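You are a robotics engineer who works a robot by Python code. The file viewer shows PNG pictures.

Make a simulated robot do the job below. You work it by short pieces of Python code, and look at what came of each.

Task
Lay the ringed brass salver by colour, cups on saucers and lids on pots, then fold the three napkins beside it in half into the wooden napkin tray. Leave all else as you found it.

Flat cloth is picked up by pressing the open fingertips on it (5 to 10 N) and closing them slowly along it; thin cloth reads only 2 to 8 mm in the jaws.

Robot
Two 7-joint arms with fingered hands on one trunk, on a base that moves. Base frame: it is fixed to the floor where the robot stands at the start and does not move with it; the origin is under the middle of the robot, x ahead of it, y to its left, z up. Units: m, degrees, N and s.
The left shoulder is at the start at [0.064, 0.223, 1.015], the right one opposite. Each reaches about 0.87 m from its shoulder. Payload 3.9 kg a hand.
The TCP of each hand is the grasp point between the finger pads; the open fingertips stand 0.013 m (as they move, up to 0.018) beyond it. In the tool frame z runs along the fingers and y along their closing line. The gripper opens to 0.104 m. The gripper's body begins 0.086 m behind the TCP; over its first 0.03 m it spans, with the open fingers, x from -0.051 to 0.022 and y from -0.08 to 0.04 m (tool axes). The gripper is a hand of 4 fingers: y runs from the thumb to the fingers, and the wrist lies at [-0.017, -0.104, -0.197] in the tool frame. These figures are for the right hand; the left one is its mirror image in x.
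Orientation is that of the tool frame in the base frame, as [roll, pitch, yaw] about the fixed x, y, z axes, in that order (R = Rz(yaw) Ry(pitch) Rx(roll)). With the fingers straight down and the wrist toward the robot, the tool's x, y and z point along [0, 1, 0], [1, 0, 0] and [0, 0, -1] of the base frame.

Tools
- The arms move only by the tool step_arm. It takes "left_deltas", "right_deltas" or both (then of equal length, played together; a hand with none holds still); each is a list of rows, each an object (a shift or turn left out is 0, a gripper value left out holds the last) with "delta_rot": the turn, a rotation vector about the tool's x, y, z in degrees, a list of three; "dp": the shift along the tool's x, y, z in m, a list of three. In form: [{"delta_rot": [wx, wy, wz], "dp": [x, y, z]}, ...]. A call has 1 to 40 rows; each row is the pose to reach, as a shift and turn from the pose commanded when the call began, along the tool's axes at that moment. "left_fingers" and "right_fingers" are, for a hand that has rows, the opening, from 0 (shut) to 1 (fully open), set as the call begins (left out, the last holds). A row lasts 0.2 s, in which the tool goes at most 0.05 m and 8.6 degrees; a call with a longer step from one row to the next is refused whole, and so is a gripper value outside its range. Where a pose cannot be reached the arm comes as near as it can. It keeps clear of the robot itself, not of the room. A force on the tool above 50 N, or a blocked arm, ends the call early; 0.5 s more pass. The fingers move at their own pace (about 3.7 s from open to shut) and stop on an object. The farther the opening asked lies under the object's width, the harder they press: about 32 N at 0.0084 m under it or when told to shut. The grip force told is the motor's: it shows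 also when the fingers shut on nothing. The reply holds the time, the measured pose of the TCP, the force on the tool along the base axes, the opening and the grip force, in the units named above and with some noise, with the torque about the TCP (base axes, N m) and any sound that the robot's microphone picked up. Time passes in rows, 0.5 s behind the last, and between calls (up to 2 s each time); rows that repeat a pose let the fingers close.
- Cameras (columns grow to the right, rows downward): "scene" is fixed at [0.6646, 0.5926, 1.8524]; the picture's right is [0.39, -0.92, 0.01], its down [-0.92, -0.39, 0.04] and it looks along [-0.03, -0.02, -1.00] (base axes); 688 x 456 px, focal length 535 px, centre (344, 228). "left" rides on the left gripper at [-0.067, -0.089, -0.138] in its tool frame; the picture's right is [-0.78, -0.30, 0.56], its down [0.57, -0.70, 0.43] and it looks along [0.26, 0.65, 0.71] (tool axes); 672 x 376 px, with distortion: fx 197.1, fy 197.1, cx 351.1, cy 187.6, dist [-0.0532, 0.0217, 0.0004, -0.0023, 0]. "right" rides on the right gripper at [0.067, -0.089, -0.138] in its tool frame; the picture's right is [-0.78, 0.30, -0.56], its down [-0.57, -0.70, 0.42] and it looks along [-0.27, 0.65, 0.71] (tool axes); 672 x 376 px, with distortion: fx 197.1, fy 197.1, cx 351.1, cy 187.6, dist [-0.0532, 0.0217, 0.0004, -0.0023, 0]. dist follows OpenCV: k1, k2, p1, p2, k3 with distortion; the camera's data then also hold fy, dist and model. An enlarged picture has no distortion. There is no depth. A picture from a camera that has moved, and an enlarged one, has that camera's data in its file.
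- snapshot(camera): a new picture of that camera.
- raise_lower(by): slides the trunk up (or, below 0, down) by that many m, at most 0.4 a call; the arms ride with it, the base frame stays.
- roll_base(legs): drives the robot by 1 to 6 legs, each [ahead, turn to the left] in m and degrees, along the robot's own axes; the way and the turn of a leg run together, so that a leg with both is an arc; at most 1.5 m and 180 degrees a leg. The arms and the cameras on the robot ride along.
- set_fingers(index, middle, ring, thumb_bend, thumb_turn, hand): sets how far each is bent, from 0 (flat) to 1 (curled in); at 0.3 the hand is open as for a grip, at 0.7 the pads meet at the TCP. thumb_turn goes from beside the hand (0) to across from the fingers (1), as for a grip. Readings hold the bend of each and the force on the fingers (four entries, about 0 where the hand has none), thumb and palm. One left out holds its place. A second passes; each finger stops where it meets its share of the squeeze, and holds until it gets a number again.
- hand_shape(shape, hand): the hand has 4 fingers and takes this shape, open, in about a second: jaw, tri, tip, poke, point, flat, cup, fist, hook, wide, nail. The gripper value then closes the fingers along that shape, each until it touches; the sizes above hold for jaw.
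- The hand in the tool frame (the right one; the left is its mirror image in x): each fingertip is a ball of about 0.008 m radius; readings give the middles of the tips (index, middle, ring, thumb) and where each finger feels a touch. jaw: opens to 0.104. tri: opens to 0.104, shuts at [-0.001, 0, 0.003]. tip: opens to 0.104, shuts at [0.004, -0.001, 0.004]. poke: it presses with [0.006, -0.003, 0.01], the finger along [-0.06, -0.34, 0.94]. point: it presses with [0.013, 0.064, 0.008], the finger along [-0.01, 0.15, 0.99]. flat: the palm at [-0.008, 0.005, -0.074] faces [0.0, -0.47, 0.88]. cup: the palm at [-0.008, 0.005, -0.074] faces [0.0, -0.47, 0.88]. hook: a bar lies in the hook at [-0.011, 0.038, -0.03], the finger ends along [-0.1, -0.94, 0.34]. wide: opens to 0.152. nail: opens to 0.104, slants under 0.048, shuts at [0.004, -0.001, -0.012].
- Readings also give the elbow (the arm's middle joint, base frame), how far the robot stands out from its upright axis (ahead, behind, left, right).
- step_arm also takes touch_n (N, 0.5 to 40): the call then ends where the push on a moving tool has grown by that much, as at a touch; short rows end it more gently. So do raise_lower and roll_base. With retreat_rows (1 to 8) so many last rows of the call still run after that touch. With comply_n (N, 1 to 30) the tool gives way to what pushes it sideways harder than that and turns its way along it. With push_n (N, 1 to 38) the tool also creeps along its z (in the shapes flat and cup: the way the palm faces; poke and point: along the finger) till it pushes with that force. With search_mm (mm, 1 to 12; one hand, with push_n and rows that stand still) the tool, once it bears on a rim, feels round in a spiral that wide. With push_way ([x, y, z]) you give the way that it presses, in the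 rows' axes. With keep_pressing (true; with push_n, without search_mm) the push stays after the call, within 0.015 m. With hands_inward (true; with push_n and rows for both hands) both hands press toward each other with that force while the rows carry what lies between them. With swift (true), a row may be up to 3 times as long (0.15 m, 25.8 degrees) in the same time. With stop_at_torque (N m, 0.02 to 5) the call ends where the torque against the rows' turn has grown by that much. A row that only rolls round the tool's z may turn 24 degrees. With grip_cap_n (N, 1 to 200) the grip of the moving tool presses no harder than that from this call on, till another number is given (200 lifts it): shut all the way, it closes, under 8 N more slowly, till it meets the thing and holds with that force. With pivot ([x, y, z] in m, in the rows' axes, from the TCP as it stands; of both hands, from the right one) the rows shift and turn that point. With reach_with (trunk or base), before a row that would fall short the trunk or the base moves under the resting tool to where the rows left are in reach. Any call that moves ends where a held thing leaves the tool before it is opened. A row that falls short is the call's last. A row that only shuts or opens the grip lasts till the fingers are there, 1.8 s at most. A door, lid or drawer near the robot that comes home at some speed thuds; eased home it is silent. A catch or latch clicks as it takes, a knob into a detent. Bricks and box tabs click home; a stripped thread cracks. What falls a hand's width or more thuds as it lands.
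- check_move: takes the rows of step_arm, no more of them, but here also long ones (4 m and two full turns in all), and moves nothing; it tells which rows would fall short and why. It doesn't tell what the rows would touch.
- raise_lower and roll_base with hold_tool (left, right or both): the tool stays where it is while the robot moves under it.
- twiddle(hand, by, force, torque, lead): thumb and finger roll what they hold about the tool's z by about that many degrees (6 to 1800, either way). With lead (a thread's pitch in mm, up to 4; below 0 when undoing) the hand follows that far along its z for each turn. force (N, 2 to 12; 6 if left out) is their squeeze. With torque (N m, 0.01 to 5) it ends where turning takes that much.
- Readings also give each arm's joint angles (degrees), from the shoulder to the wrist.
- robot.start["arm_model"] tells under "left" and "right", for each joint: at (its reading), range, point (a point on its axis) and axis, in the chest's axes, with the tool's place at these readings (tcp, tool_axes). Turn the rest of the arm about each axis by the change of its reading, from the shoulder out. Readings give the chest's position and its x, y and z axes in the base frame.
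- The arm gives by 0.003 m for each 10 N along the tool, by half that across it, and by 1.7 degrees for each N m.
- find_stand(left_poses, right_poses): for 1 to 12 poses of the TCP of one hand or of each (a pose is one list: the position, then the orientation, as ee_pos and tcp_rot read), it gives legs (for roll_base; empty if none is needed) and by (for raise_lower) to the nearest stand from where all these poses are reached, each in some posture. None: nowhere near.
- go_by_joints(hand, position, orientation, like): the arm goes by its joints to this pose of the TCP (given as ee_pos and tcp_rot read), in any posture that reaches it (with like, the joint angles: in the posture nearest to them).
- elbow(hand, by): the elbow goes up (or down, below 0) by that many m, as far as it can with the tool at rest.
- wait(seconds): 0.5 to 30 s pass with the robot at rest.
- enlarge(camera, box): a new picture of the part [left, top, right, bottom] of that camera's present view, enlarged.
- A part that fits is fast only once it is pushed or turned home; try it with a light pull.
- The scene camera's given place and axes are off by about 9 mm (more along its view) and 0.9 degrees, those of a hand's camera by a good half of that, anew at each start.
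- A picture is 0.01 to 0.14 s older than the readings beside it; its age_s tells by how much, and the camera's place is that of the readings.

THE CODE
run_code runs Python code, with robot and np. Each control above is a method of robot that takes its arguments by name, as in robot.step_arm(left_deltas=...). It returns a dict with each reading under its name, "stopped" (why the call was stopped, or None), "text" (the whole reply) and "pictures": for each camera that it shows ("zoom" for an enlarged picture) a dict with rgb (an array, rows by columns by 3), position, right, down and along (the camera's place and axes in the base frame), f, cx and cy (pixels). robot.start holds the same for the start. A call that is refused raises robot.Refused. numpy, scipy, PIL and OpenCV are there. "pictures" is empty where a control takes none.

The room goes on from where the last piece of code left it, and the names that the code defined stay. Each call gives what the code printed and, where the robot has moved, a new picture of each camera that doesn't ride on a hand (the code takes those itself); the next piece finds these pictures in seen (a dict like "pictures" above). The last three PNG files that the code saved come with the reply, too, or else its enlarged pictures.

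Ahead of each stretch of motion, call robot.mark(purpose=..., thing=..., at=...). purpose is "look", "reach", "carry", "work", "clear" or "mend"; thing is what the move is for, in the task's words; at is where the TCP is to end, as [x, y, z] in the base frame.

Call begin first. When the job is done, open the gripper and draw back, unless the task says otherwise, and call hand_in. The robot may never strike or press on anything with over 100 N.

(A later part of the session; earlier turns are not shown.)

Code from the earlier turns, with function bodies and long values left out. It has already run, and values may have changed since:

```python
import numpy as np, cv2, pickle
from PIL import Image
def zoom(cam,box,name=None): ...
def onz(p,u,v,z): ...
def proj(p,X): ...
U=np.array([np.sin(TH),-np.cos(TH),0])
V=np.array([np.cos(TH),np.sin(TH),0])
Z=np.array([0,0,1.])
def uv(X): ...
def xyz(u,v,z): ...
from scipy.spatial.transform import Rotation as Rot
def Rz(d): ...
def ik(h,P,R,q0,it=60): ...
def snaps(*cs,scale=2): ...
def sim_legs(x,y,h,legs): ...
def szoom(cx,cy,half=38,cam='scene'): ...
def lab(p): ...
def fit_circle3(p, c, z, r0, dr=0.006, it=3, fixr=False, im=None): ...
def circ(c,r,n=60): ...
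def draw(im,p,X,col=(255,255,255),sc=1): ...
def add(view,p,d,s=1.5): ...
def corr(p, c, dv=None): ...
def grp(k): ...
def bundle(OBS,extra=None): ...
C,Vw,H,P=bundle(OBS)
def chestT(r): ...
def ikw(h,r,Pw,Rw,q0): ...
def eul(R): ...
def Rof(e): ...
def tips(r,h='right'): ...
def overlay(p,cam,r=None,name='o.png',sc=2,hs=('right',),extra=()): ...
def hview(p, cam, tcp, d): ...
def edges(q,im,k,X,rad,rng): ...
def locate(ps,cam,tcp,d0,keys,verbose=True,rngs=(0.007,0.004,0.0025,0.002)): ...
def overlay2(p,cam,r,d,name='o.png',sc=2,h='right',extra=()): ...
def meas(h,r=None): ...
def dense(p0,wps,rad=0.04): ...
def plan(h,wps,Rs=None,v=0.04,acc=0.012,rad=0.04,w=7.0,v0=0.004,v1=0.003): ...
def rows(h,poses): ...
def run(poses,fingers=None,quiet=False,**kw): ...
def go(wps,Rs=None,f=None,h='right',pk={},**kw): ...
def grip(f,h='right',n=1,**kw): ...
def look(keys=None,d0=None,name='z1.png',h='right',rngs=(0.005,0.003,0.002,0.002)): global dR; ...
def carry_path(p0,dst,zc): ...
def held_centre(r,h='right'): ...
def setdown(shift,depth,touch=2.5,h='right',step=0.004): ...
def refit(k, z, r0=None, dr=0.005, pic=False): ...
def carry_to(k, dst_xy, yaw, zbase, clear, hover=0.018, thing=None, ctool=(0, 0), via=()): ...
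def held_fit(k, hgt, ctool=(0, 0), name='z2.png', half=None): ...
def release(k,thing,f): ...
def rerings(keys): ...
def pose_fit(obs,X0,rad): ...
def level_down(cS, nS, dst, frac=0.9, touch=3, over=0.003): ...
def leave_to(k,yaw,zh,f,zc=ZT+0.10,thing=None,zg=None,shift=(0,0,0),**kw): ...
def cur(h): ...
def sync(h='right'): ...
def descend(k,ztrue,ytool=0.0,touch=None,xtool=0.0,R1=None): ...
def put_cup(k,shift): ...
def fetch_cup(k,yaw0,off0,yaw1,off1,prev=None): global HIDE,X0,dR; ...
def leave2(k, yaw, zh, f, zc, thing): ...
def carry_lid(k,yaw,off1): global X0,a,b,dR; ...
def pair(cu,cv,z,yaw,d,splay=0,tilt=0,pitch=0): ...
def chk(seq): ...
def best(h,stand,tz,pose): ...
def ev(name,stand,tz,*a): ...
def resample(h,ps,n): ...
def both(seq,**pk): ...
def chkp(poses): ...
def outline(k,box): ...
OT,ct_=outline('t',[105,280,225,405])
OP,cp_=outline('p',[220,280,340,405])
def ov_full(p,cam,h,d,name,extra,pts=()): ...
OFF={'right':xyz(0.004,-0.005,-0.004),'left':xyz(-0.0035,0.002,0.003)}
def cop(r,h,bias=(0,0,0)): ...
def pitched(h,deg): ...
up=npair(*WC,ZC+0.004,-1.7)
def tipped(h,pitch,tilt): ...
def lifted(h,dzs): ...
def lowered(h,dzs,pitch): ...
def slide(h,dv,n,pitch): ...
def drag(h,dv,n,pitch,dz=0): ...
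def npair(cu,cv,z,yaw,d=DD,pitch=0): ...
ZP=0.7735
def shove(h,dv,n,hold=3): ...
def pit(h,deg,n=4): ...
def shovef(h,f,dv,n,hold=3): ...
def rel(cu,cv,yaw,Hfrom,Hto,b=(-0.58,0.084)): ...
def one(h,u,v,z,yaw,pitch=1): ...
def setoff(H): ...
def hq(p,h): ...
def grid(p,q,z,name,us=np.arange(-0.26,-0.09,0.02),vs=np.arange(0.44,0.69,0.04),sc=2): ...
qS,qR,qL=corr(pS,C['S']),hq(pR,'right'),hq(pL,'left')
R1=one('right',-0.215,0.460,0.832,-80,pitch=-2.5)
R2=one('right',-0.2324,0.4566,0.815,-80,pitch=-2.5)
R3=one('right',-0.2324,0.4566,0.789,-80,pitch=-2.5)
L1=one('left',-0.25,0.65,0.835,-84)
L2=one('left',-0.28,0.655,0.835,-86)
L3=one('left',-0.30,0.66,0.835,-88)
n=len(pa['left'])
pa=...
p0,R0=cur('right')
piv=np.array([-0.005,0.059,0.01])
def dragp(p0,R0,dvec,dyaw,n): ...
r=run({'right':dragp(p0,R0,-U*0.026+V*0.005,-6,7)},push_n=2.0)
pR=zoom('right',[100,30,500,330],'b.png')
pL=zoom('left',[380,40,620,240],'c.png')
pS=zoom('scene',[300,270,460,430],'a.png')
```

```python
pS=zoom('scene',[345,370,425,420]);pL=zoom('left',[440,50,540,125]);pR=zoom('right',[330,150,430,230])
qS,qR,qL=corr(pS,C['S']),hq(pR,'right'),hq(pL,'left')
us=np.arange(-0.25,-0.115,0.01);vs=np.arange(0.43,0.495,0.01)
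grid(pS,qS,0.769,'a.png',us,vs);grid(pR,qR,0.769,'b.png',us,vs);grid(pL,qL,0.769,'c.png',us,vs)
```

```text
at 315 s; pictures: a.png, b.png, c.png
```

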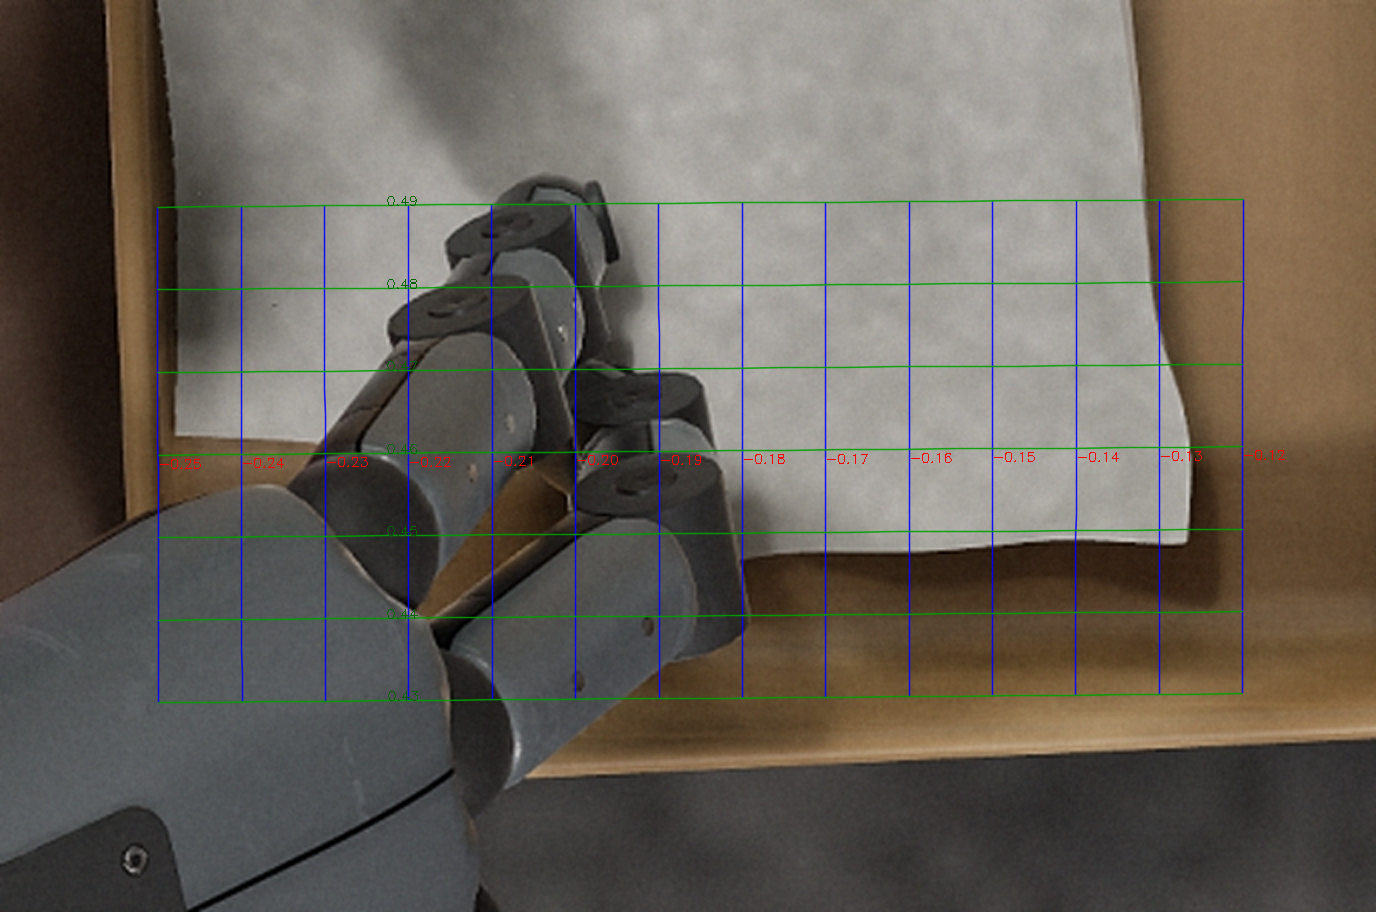

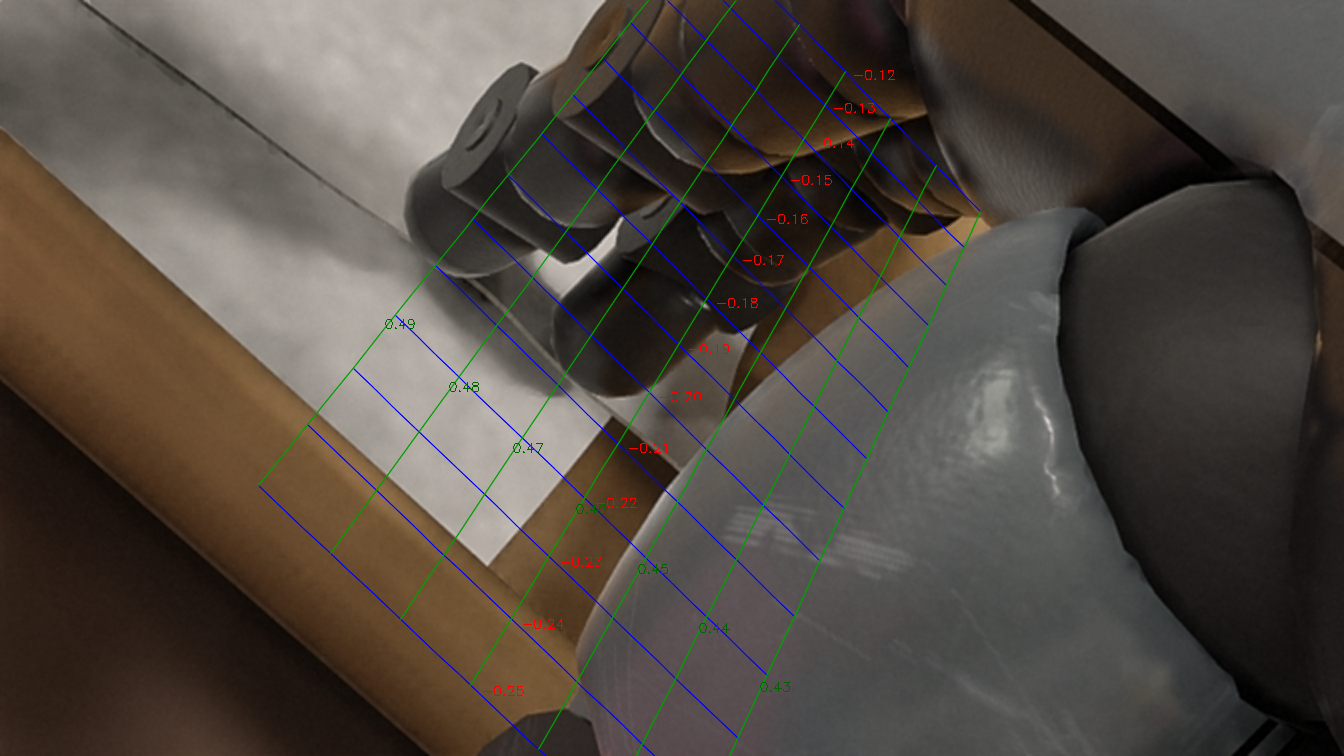

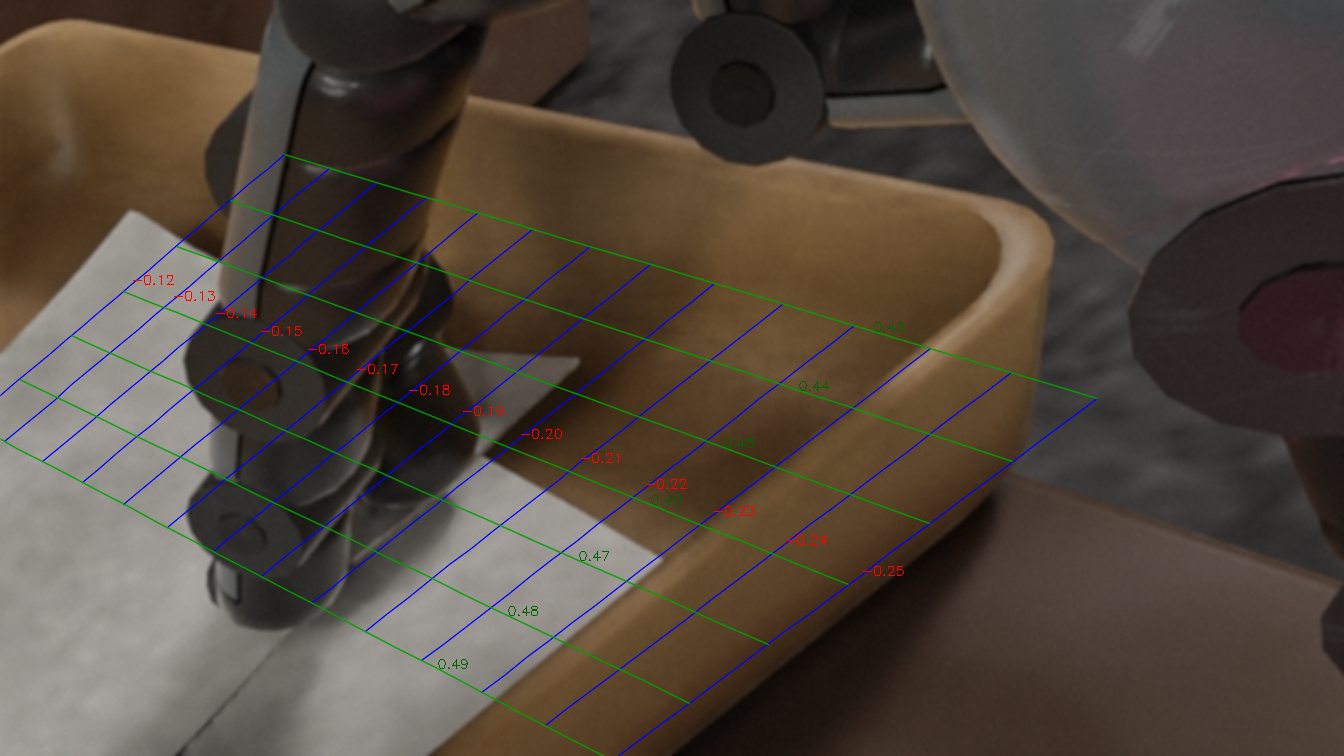

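```python
robot.mark(purpose='mend',thing='white napkin',at=xyz(-0.29,0.46,0.783).tolist())
p0,R0=cur('right');tipm=np.array(r['right_fingertips'][1]);c=p0+R0@tipm
R1=R0@Rot.from_euler('y',5,degrees=True).as_matrix()
c1=c+U*0.002-V*0.0145
ps=[(p0+Z*0.005,R0),((c+c1)/2+Z*0.007-R1@tipm,R1),(c1+Z*0.005-R1@tipm,R1),(c1+Z*0.002-R1@tipm,R1)]
r=run({'right':ps})
print([uv(t+OFF['right']) for t in tips(r,'right')])
pS=zoom('scene',[345,370,425,420],'a.png');pL=zoom('left',[440,50,540,125],'c.png');pR=zoom('right',[330,150,430,230],'b.png')
```

```text
stopped None t 316.4 base [-0.1485, 0.5658, -22.7] chest [-0.1519, 0.5641, 1.2202]
right uvz [-0.2548  0.4587  0.7865] rot [-178.2, -6.2, 34.1] F [0.3, 0.1, -0.2] w 0.1014 grip 0.1 ff [0.0, 0.0, 0.0, 0.0, 0.0, 0.1] 
   q [28.1, 10.2, -65.6, 89.7, -6.3, -93.9, 105.2] elbow [-0.25  0.07  0.97]
  >> ["right joints allow a turn about the tool's z of: [40.0, -110.0]"]
[array([-0.2029,  0.4766,  0.7803]), array([-0.1974,  0.4546,  0.7755]), array([-0.2559,  0.4169,  0.8327]), array([-0.318 ,  0.4418,  0.7835])]
at 317 s; pictures: scene, a.png, c.png, b.png
```

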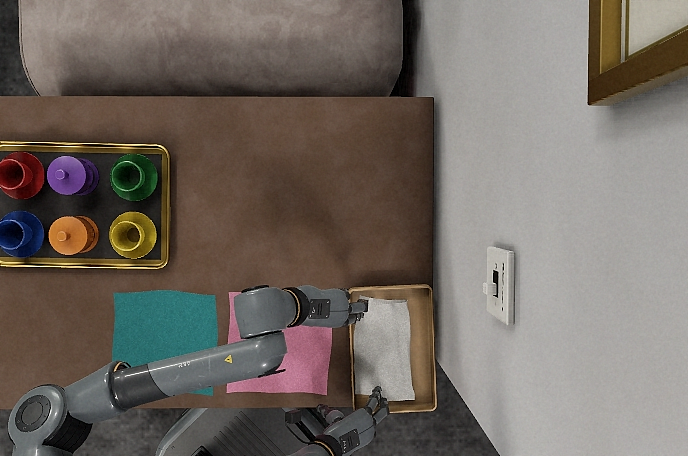

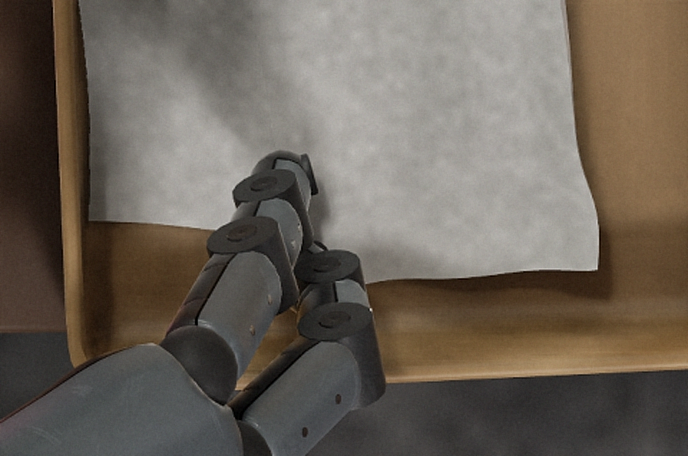

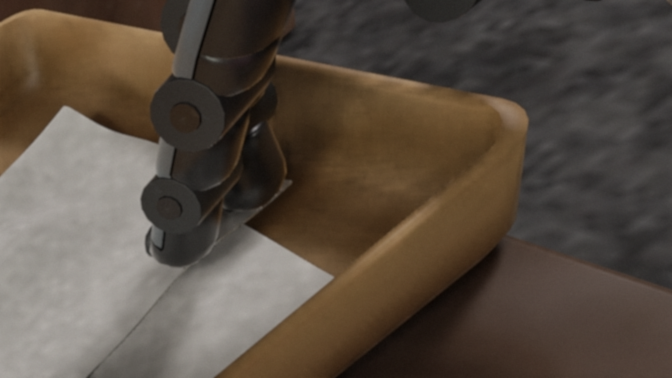

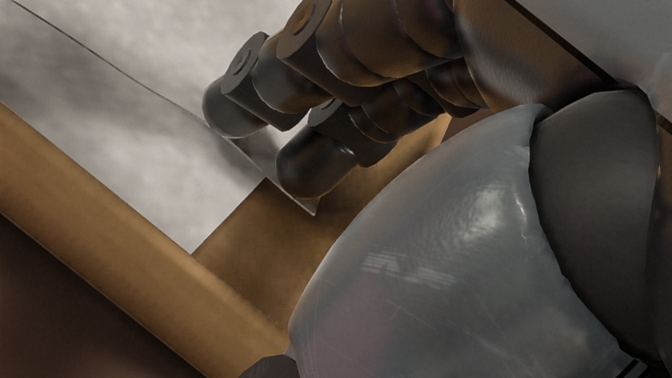

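```python
p0,R0=cur('right')
r=run({'right':[(p0-Z*0.001,R0)]*4+[(p0-Z*0.001+(-U*0.020+V*0.001)*(i+1)/6,R0) for i in range(6)]},push_n=2.0)
print([uv(t+OFF['right']) for t in tips(r,'right')])
pS=zoom('scene',[300,270,460,430],'a.png');pL=zoom('left',[440,50,540,125],'c.png');pR=zoom('right',[330,150,430,230],'b.png')
```

```text
stopped None t 321.4 base [-0.1485, 0.5658, -22.6] chest [-0.152, 0.5643, 1.2202]
right uvz [-0.275   0.459   0.7846] rot [-178.5, -6.1, 34.0] F [0.3, -0.9, 1.9] w 0.1008 grip 0.0 ff [0.0, 0.0, 0.0, 0.1, 0.1, 0.0] 
   q [27.5, 8.2, -67.1, 89.1, -7.8, -95.1, 106.5] elbow [-0.26  0.07  0.97]
  >> ["right joints allow a turn about the tool's z of: [30.0, -270.0]"]
[array([-0.223 ,  0.4768,  0.7787]), array([-0.2174,  0.4552,  0.775 ]), array([-0.2765,  0.4172,  0.8308]), array([-0.3382,  0.4422,  0.7812])]
at 322 s; pictures: scene, a.png, c.png, b.png
```

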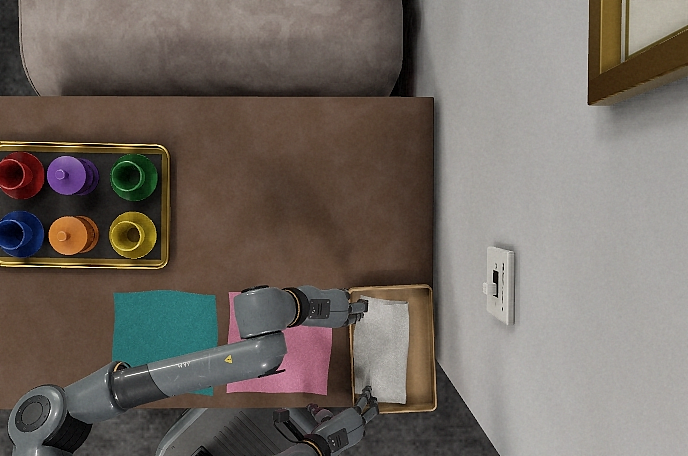

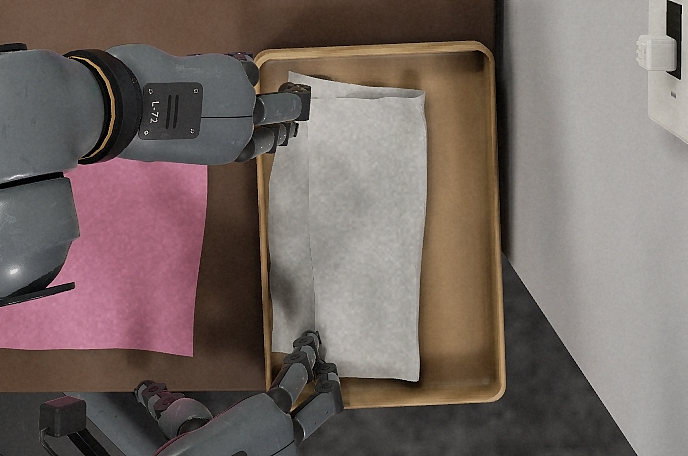

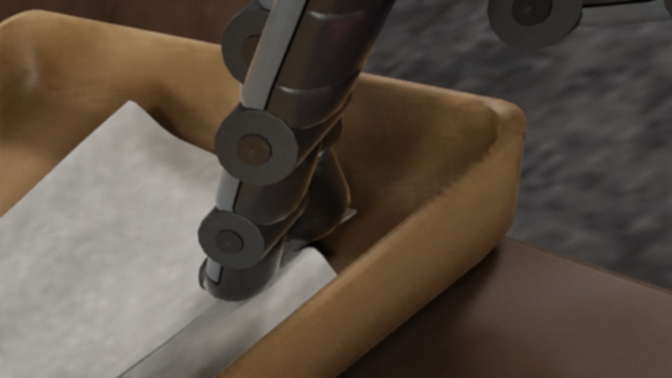

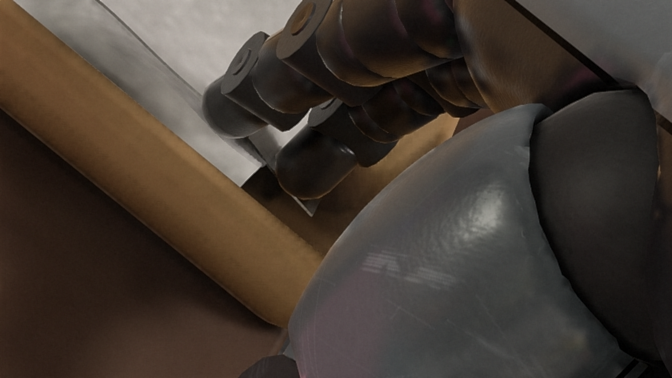

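```python
p0,R0=cur('right');piv=tipm.copy()
R0b=R0
ps=dragp(p0,R0,-U*0.016+V*0.002,-7,5)
r=run({'right':ps},push_n=2.0)
print([uv(t+OFF['right']) for t in tips(r,'right')])
pS=zoom('scene',[300,270,460,430],'a.png');pL=zoom('left',[380,40,620,240],'c.png');pR=zoom('right',[200,30,480,240],'b.png')
```

```text
stopped None t 325.4 base [-0.1485, 0.5658, -22.6] chest [-0.1516, 0.5644, 1.2201]
right uvz [-0.2907  0.4689  0.7851] rot [-178.5, -6.2, 26.9] F [0.3, -0.4, 0.3] w 0.1037 grip 0.1 ff [0.0, 0.2, 0.0, 0.1, 0.0, 0.0] 
   q [28.0, 2.1, -66.7, 83.4, -9.1, -99.2, 112.1] elbow [-0.29  0.09  0.97]
  >> ["right joints allow a turn about the tool's z of: [20.0, -260.0]"]
[array([-0.2356,  0.4793,  0.7777]), array([-0.2328,  0.4569,  0.7738]), array([-0.2967,  0.427 ,  0.8313]), array([-0.3548,  0.4595,  0.7817])]
at 326 s; pictures: scene, a.png, c.png, b.png
```

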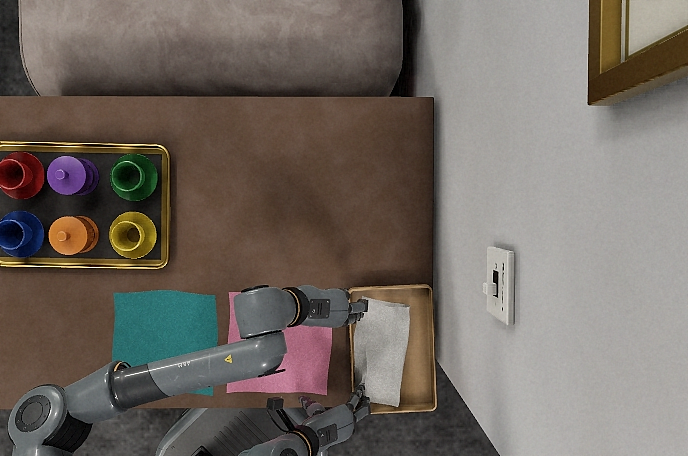

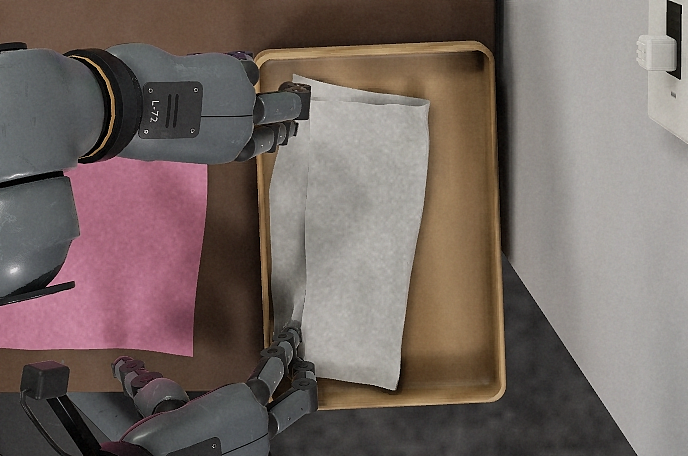

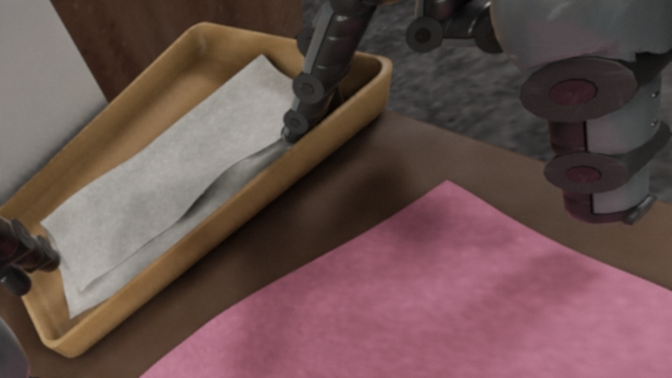

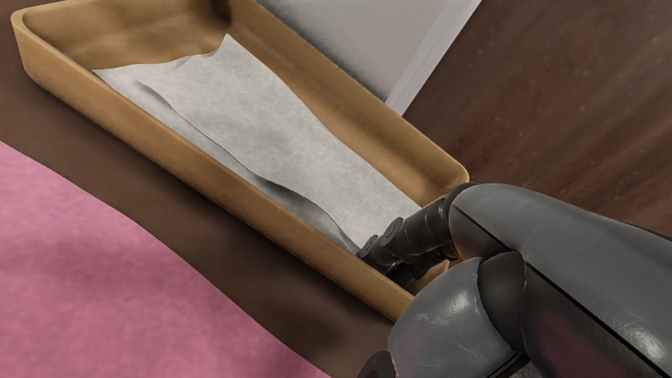

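```python
robot.mark(purpose='clear',thing='white napkin',at=xyz(-0.33,0.50,0.85).tolist())
p0,R0=cur('right')
R1=one('right',-0.30,0.47,0.835,-85,pitch=0);
ps=plan('right',[p0+Z*0.035+U*0.002,R1[0]],[R0,R1[1]],rad=0.01,v=0.02)
if chkp({'right':ps}): r=run({'right':ps})
pS=zoom('scene',[330,275,450,425],'a.png');pL=zoom('left',[380,40,620,240],'c.png');pR=zoom('right',[200,30,480,240],'b.png')
```

```text
['every row is in reach']
stopped None t 327.3 base [-0.1485, 0.5658, -22.6] chest [-0.1517, 0.5643, 1.2201]
right uvz [-0.297   0.4751  0.8383] rot [179.3, -1.1, 35.0] F [0.1, 0.0, -0.2] w 0.1027 grip 0.1 ff [0.0, 0.0, 0.0, 0.0, 0.0, 0.0] 
   q [32.5, 1.2, -65.9, 88.0, -7.6, -106.1, 101.4] elbow [-0.28  0.11  0.98]
  >> ["right joints allow a turn about the tool's z of: [20.0, -280.0]"]
at 328 s; pictures: scene, a.png, c.png, b.png
```

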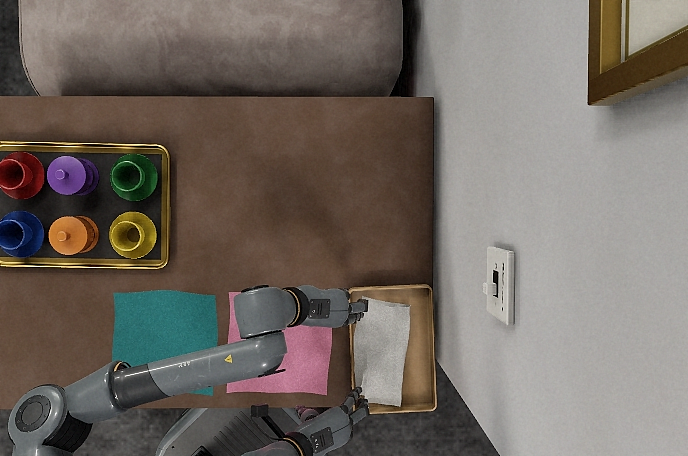

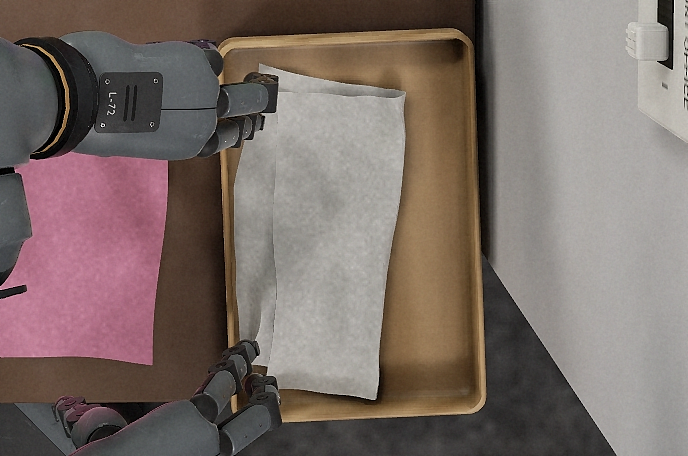

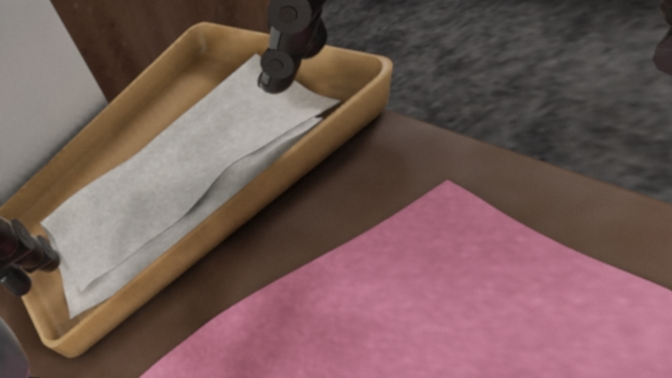

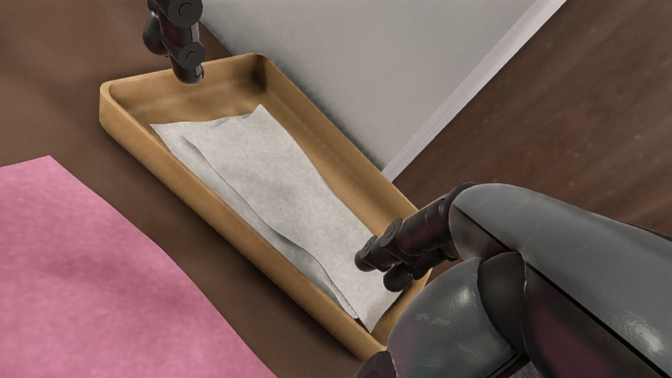

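```python
for H in (-46,-38,-30):
    for nm,a in (('push',(-0.406,0.472,0.775,-1.7)),('tpush',(-0.40,0.663,0.775,-1.7)),('pinch',(-0.403,0.58,0.775,-1.7)),('lift',(-0.39,0.58,0.87,-20)),('turn',(-0.35,0.57,0.875,-60)),('pre',(-0.30,0.555,0.865,-90))):
        ev(nm,(-0.58,0.084,H),0.21,*a)
print(robot.start['arm_model']['left'] if False else [ (j['range']) for j in robot.start['arm_model']['left']['joints']] if 'joints' in robot.start['arm_model']['left'] else robot.start['arm_model']['left'].keys())
```

```text
push      (-0.58, 0.084, -46) | l m=18 q=[-36  18 -32 126 -36 -68  74] el=[-0.84  0.22  0.99] | r m=44 q=[ 25  21 -62 100  23 -55  22] el=[-0.22  0.02  0.98]
tpush     (-0.58, 0.084, -46) | l m=33 q=[-13  30 -15 111  -6 -67  66] el=[-0.81  0.36  0.97] | r m=14 q=[ 66  -9 -82  36  66 -31  15] el=[-0.28  0.23  1.1 ]
pinch     (-0.58, 0.084, -46) | l m=24 q=[-23  25 -21 120 -17 -69  69] el=[-0.83  0.31  0.97] | r m=34 q=[ 50  11 -75  74  38 -43  31] el=[-0.21  0.14  1.04]
lift      (-0.58, 0.084, -46) | l m=11 q=[-17  41 -14 133   7 -73  55] el=[-0.85  0.38  1.  ] | r m=40 q=[ 46  17 -67  95  23 -65  53] el=[-0.19  0.11  1.04]
turn      (-0.58, 0.084, -46) | l m=25 q=[  1  53 -16 119  47 -60  15] el=[-0.82  0.48  1.04] | r m=22 q=[ 31   6 -63  98  -6 -93  80] el=[-0.27  0.09  0.98]
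pre       (-0.58, 0.084, -46) | l m=45 q=[ 25  48 -29  99  71 -62 -19] el=[-0.72  0.53  1.06] | r m=8 q=[  25   -5  -59   89  -20 -107   98] el=[-0.32  0.11  0.97]
push      (-0.58, 0.084, -38) | l m=21 q=[-27  21 -39 123 -33 -72  73] el=[-0.85  0.23  0.97] | r m=38 q=[ 16  25 -55 106  19 -57  22] el=[-0.22  0.02  0.97]
tpush     (-0.58, 0.084, -38) | l m=38 q=[ -3  30 -25 106  -5 -68  66] el=[-0.81  0.37  0.97] | r m=29 q=[ 56   6 -72  56  46 -38  26] el=[-0.23  0.22  1.07]
pinch     (-0.58, 0.084, -38) | l m=28 q=[-13  27 -30 116 -16 -71  70] el=[-0.83  0.31  0.96] | r m=44 q=[ 44  21 -71  83  32 -45  36] el=[-0.18  0.15  1.04]
lift      (-0.58, 0.084, -38) | l m=16 q=[ -5  42 -25 128   9 -74  56] el=[-0.86  0.39  1.  ] | r m=42 q=[ 36  22 -58 102  18 -70  51] el=[-0.19  0.12  1.01]
turn      (-0.58, 0.084, -38) | l m=30 q=[ 15  49 -28 114  47 -60  15] el=[-0.82  0.48  1.04] | r m=19 q=[ 25  11 -58 104  -9 -96  81] el=[-0.25  0.1   0.97]
pre       (-0.58, 0.084, -38) | l m=53 q=[ 36  41 -38  91  71 -62 -20] el=[-0.72  0.52  1.06] | r m=8 q=[  16   -5  -50   94  -30 -107   93] el=[-0.34  0.11  0.95]
push      (-0.58, 0.084, -30) | l m=25 q=[-17  22 -46 119 -30 -74  73] el=[-0.85  0.24  0.96] | r m=33 q=[  9  30 -48 111  16 -57  25] el=[-0.21  0.03  0.97]
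tpush     (-0.58, 0.084, -30) | l m=43 q=[  7  28 -34 101  -4 -68  67] el=[-0.81  0.37  0.97] | r m=42 q=[ 49  19 -68  68  39 -41  33] el=[-0.2   0.23  1.05]
pinch     (-0.58, 0.084, -30) | l m=33 q=[ -4  26 -38 111 -14 -72  70] el=[-0.83  0.32  0.96] | r m=53 q=[ 38  31 -67  91  28 -46  40] el=[-0.16  0.15  1.03]
lift      (-0.58, 0.084, -30) | l m=21 q=[  7  39 -34 123   9 -75  55] el=[-0.85  0.39  0.99] | r m=36 q=[ 27  26 -50 108  14 -73  49] el=[-0.19  0.12  0.99]
turn      (-0.58, 0.084, -30) | l m=37 q=[ 26  42 -36 107  46 -62  13] el=[-0.81  0.47  1.03] | r m=17 q=[ 19  17 -52 111 -11 -98  81] el=[-0.25  0.11  0.96]
pre       (-0.58, 0.084, -30) | l m=61 q=[ 54  39 -59  83  83 -53 -21] el=[-0.72  0.53  1.11] | r m=8 q=[   9   -4  -43  100  -36 -107   90] el=[-0.36  0.11  0.94]
dict_keys(['at', 'range', 'point', 'axis', 'slides', 'tcp', 'tool_axes'])
at 328 s; pictures: none, as the robot has not moved
```

```python
def edges(O,u):
    A=np.array([uv(x)[:2] for x in O]);m=abs(A[:,0]-u)<0.006;vv=A[m,1];c=(vv.max()+vv.min())/2
    return vv[vv>c].mean().round(4),vv[vv<c].mean().round(4)
OPx=OP[0] if isinstance(OP,tuple) else OP;OTx=OT[0] if isinstance(OT,tuple) else OT
for u in (-0.495,-0.48,-0.44,-0.403,-0.36,-0.325,-0.31): e_=edges(OPx,u);print(u,e_,np.mean(e_).round(4))
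A=np.array([uv(x)[:2] for x in OPx]);m=abs(A[:,1]-0.567)<0.01;print(A[m,0].min(),A[m,0].max());m=abs(A[:,1]-0.53)<0.01;print(A[m,0].min(),A[m,0].max())
cP=np.array([-0.403,0.5666]);yw=-1.7;e=np.array([np.cos(np.radians(yw)),np.sin(np.radians(yw))]);f=np.array([-e[1],e[0]])
c0=cP-f*(0.036+0.060)
seq=[npair(-0.33,0.55,0.84,-70,d=0.09),npair(-0.365,0.52,0.835,-45,d=0.086),npair(-0.395,0.485,0.82,-20,d=0.083,pitch=-1),npair(*c0,0.80,yw,d=0.08,pitch=-1.5),npair(*c0,ZP+0.006,yw,d=0.08,pitch=-1.5)]
poses=both(seq,rad=0.015,v=0.025,acc=0.008,w=6);print(len(poses['left']));chkp(poses)
def camgap(poses):
    o=[]
    for (pl,Rl),(pr,Rr_) in zip(poses['left'],poses['right']):
        o.append(np.linalg.norm(pl+OFF['left']+Rl@[-0.067,-0.089,-0.138]-pr-OFF['right']-Rr_@[0.067,-0.089,-0.138]))
    return np.round(o,3)
print(camgap(poses))
```

```text
-0.495 (np.float64(0.6724), np.float64(0.4659)) 0.5692
-0.48 (np.float64(0.6728), np.float64(0.4666)) 0.5697
-0.44 (np.float64(0.6752), np.float64(0.4652)) 0.5702
-0.403 (np.float64(0.6775), np.float64(0.4642)) 0.5708
-0.36 (np.float64(0.6731), np.float64(0.4645)) 0.5688
-0.325 (np.float64(0.668), np.float64(0.4608)) 0.5644
-0.31 (np.float64(0.667), np.float64(0.4775)) 0.5722
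-0.5099882732438237 -0.29534836161500905
-0.5115200388939963 -0.29888365977702647
18
['every row is in reach']
[0.095 0.094 0.091 0.087 0.083 0.078 0.075 0.073 0.07  0.066 0.063 0.062 0.061 0.058 0.056 0.054 0.054 0.054]
at 330 s; pictures: scene
```

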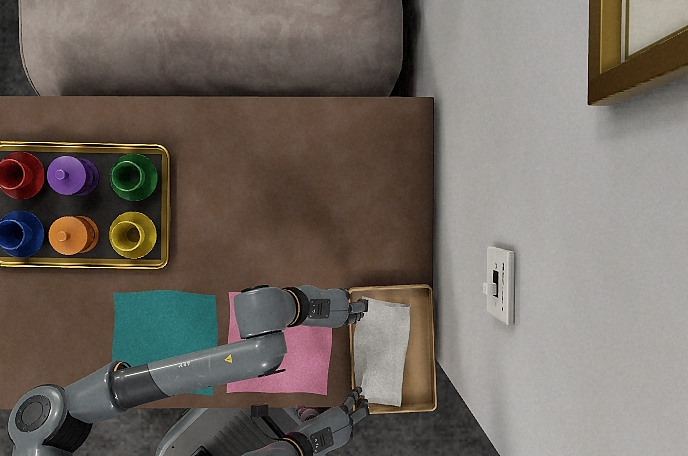

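```python
seq=[npair(-0.33,0.55,0.84,-70,d=0.09),npair(-0.365,0.52,0.835,-45,d=0.087),npair(-0.395,0.485,0.82,-20,d=0.085,pitch=-1),npair(*c0,0.80,yw,d=0.083,pitch=-1.5),npair(*c0,ZP+0.008,yw,d=0.083,pitch=-1.5)]
poses=both(seq,rad=0.015,v=0.025,acc=0.008,w=6)
robot.mark(purpose='reach',thing='pink napkin',at=xyz(*c0,0.775).tolist())
r=run(poses)
for h in up: print(h,[uv(t+OFF[h]) for t in tips(r,h)])
def tipview(r,box,name='a.png',hs=('left','right'),sc=2):
    p=zoom('scene',box);q=corr(p,C['S']);im=cv2.resize(p['rgb'],None,fx=sc,fy=sc,interpolation=cv2.INTER_CUBIC)
    for h in hs:
        for t in tips(r,h)[[0,1,3]]:
            t=t+OFF[h];px=proj(q,t)[0]*sc;rad=0.008*q['f']/((t-q['position'])@q['along'])*sc
            cv2.circle(im,(int(px[0]),int(px[1])),int(rad),(0,255,255),1,cv2.LINE_AA)
    Image.fromarray(im).save(name);return p
pS=tipview(r,[205,285,355,410])
pR=zoom('right',[100,0,500,300],'b.png');pL=zoom('left',[180,0,580,300],'c.png')
```

```text
stopped None t 333.8 base [-0.1485, 0.5658, -22.7] chest [-0.1518, 0.5641, 1.2201]
left uvz [-0.4896  0.4693  0.7791] rot [-178.7, 1.3, 104.0] F [0.0, 0.3, 0.0] w 0.0966 grip 0.1 ff [0.0, 0.1, 0.0, 0.0, 0.0, 0.0] 
   q [-31.8, 24.3, -35.3, 128.2, -32.2, -76.2, 75.1] elbow [-0.85  0.26  0.98]
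right uvz [-0.3197  0.474   0.7854] rot [-179.5, -1.0, 118.2] F [0.3, 0.0, -0.3] w 0.1027 grip 0.1 ff [0.0, 0.0, 0.0, 0.0, 0.0, 0.0] 
   q [41.3, 28.3, -77.0, 101.4, 24.5, -50.8, 39.0] elbow [-0.16  0.05  1.03]
  >> ["left joints allow a turn about the tool's z of: [100.0, -40.0]", "right joints allow a turn about the tool's z of: [30.0, -130.0]"]
left [array([-0.4676,  0.5297,  0.7783]), array([-0.4911,  0.5335,  0.7756]), array([-0.5205,  0.4718,  0.836 ]), array([-0.4981,  0.4138,  0.7825])]
right [array([-0.3402,  0.5249,  0.7781]), array([-0.3173,  0.5299,  0.7762]), array([-0.2912,  0.4652,  0.8345]), array([-0.3178,  0.4077,  0.7809])]
at 335 s; pictures: scene, a.png, b.png, c.png
```

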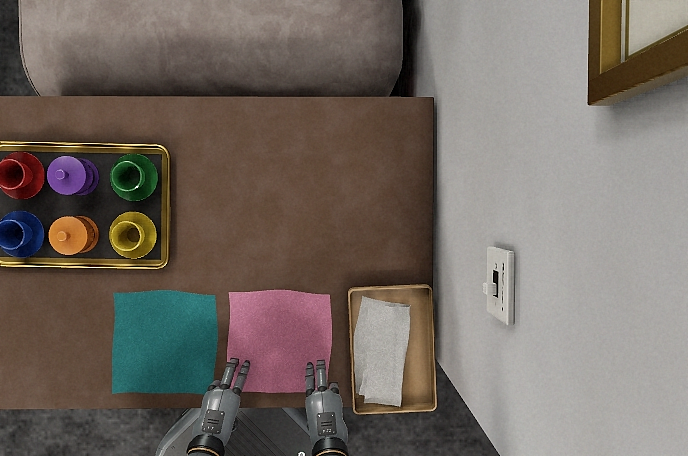

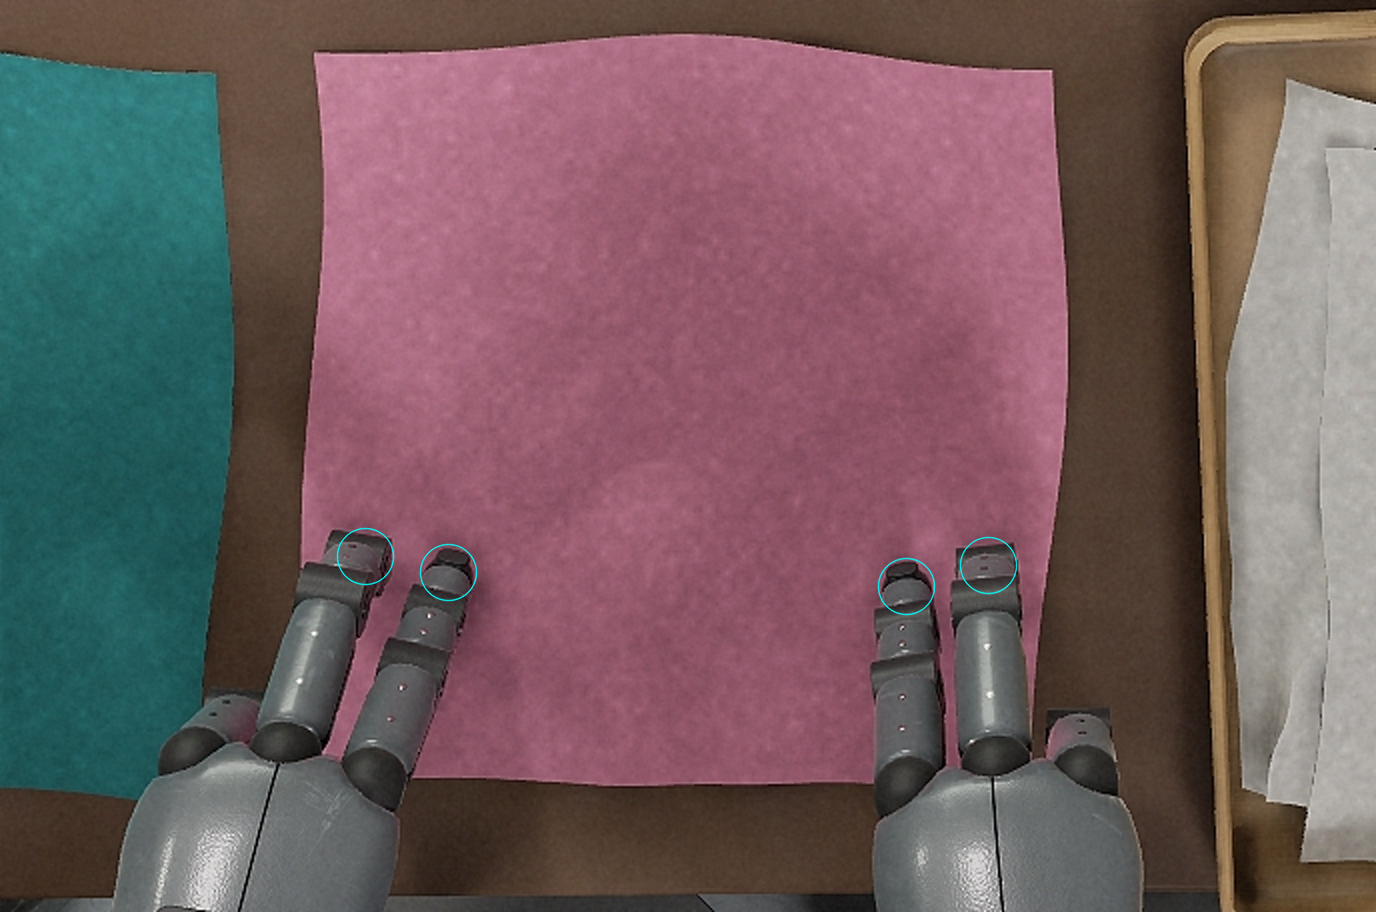

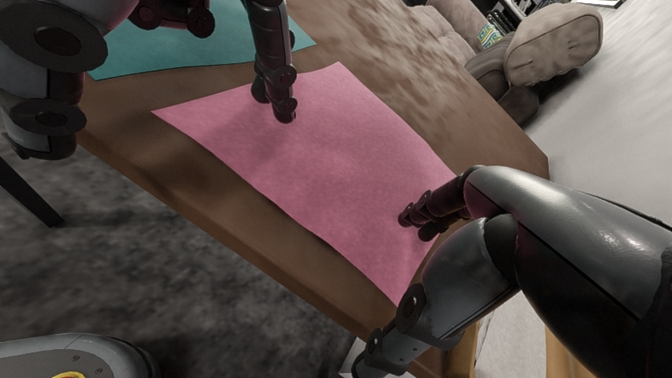

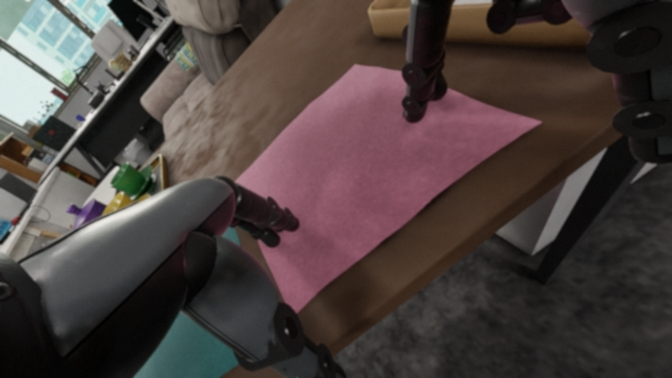

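```python
robot.mark(purpose='work',thing='pink napkin',at=xyz(*(c0+f*0.022),0.774).tolist())
d=U*f[0]+V*f[1]
r=run({h:[(cur(h)[0]-Z*0.0025,cur(h)[1])]+[(cur(h)[0]-Z*0.004,cur(h)[1])]*4 for h in up},push_n=3)
r=run({h:shovef(h,f,0.022,8,hold=0) for h in up},push_n=3)
for h in up: print(h,[uv(t+OFF[h]) for t in tips(r,h)])
pS=tipview(r,[205,285,355,410])
pR=zoom('right',[150,30,480,280],'b.png');pL=zoom('left',[220,30,560,300],'c.png')
```

```text
stopped None t 336.3 base [-0.1485, 0.5658, -22.7] chest [-0.1528, 0.5643, 1.2201]
left uvz [-0.49    0.469   0.7742] rot [-179.1, 1.3, 104.5] F [-0.7, 0.7, 3.2] w 0.0966 grip 0.1 ff [0.0, 0.1, 0.0, 0.0, 0.0, 0.1] 
   q [-31.9, 23.9, -35.5, 127.1, -33.1, -75.6, 76.0] elbow [-0.85  0.26  0.98]
right uvz [-0.3192  0.4736  0.7782] rot [180.0, -0.8, 118.1] F [-0.2, -0.9, 3.2] w 0.1027 grip 0.0 ff [0.0, 0.1, 0.1, 0.0, 0.0, 0.0] 
   q [40.4, 27.9, -77.3, 100.3, 23.1, -49.5, 39.0] elbow [-0.16  0.05  1.03]
  >> ["left joints allow a turn about the tool's z of: [100.0, -40.0]", "right joints allow a turn about the tool's z of: [30.0, -120.0]"]
stopped None t 338.5 base [-0.1486, 0.5658, -22.7] chest [-0.1535, 0.5639, 1.22]
left uvz [-0.489   0.4906  0.7741] rot [-179.1, 1.3, 104.5] F [-2.3, -0.5, 4.1] w 0.0966 grip 0.0 ff [0.0, 0.0, 0.0, 0.0, 0.0, 0.0] 
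   q [-29.8, 24.2, -32.5, 126.2, -29.6, -75.1, 74.1] elbow [-0.85  0.27  0.98]
right uvz [-0.3195  0.495   0.7789] rot [180.0, -0.8, 118.2] F [-2.4, -0.7, 3.7] w 0.1027 grip 0.0 ff [0.0, 0.1, 0.0, 0.0, 0.0, 0.0] 
   q [42.5, 24.7, -76.9, 95.8, 25.3, -49.0, 37.9] elbow [-0.17  0.07  1.03]
  >> ["left joints allow a turn about the tool's z of: [90.0, -40.0]", "right joints allow a turn about the tool's z of: [30.0, -110.0]"]
left [array([-0.4674,  0.5511,  0.7738]), array([-0.4901,  0.555 ,  0.7713]), array([-0.5199,  0.4924,  0.8309]), array([-0.4969,  0.4349,  0.7771])]
right [array([-0.34  ,  0.5459,  0.7721]), array([-0.3171,  0.5488,  0.7709]), array([-0.2911,  0.4857,  0.8281]), array([-0.3176,  0.4287,  0.7739])]
at 340 s; pictures: scene, a.png, b.png, c.png
```

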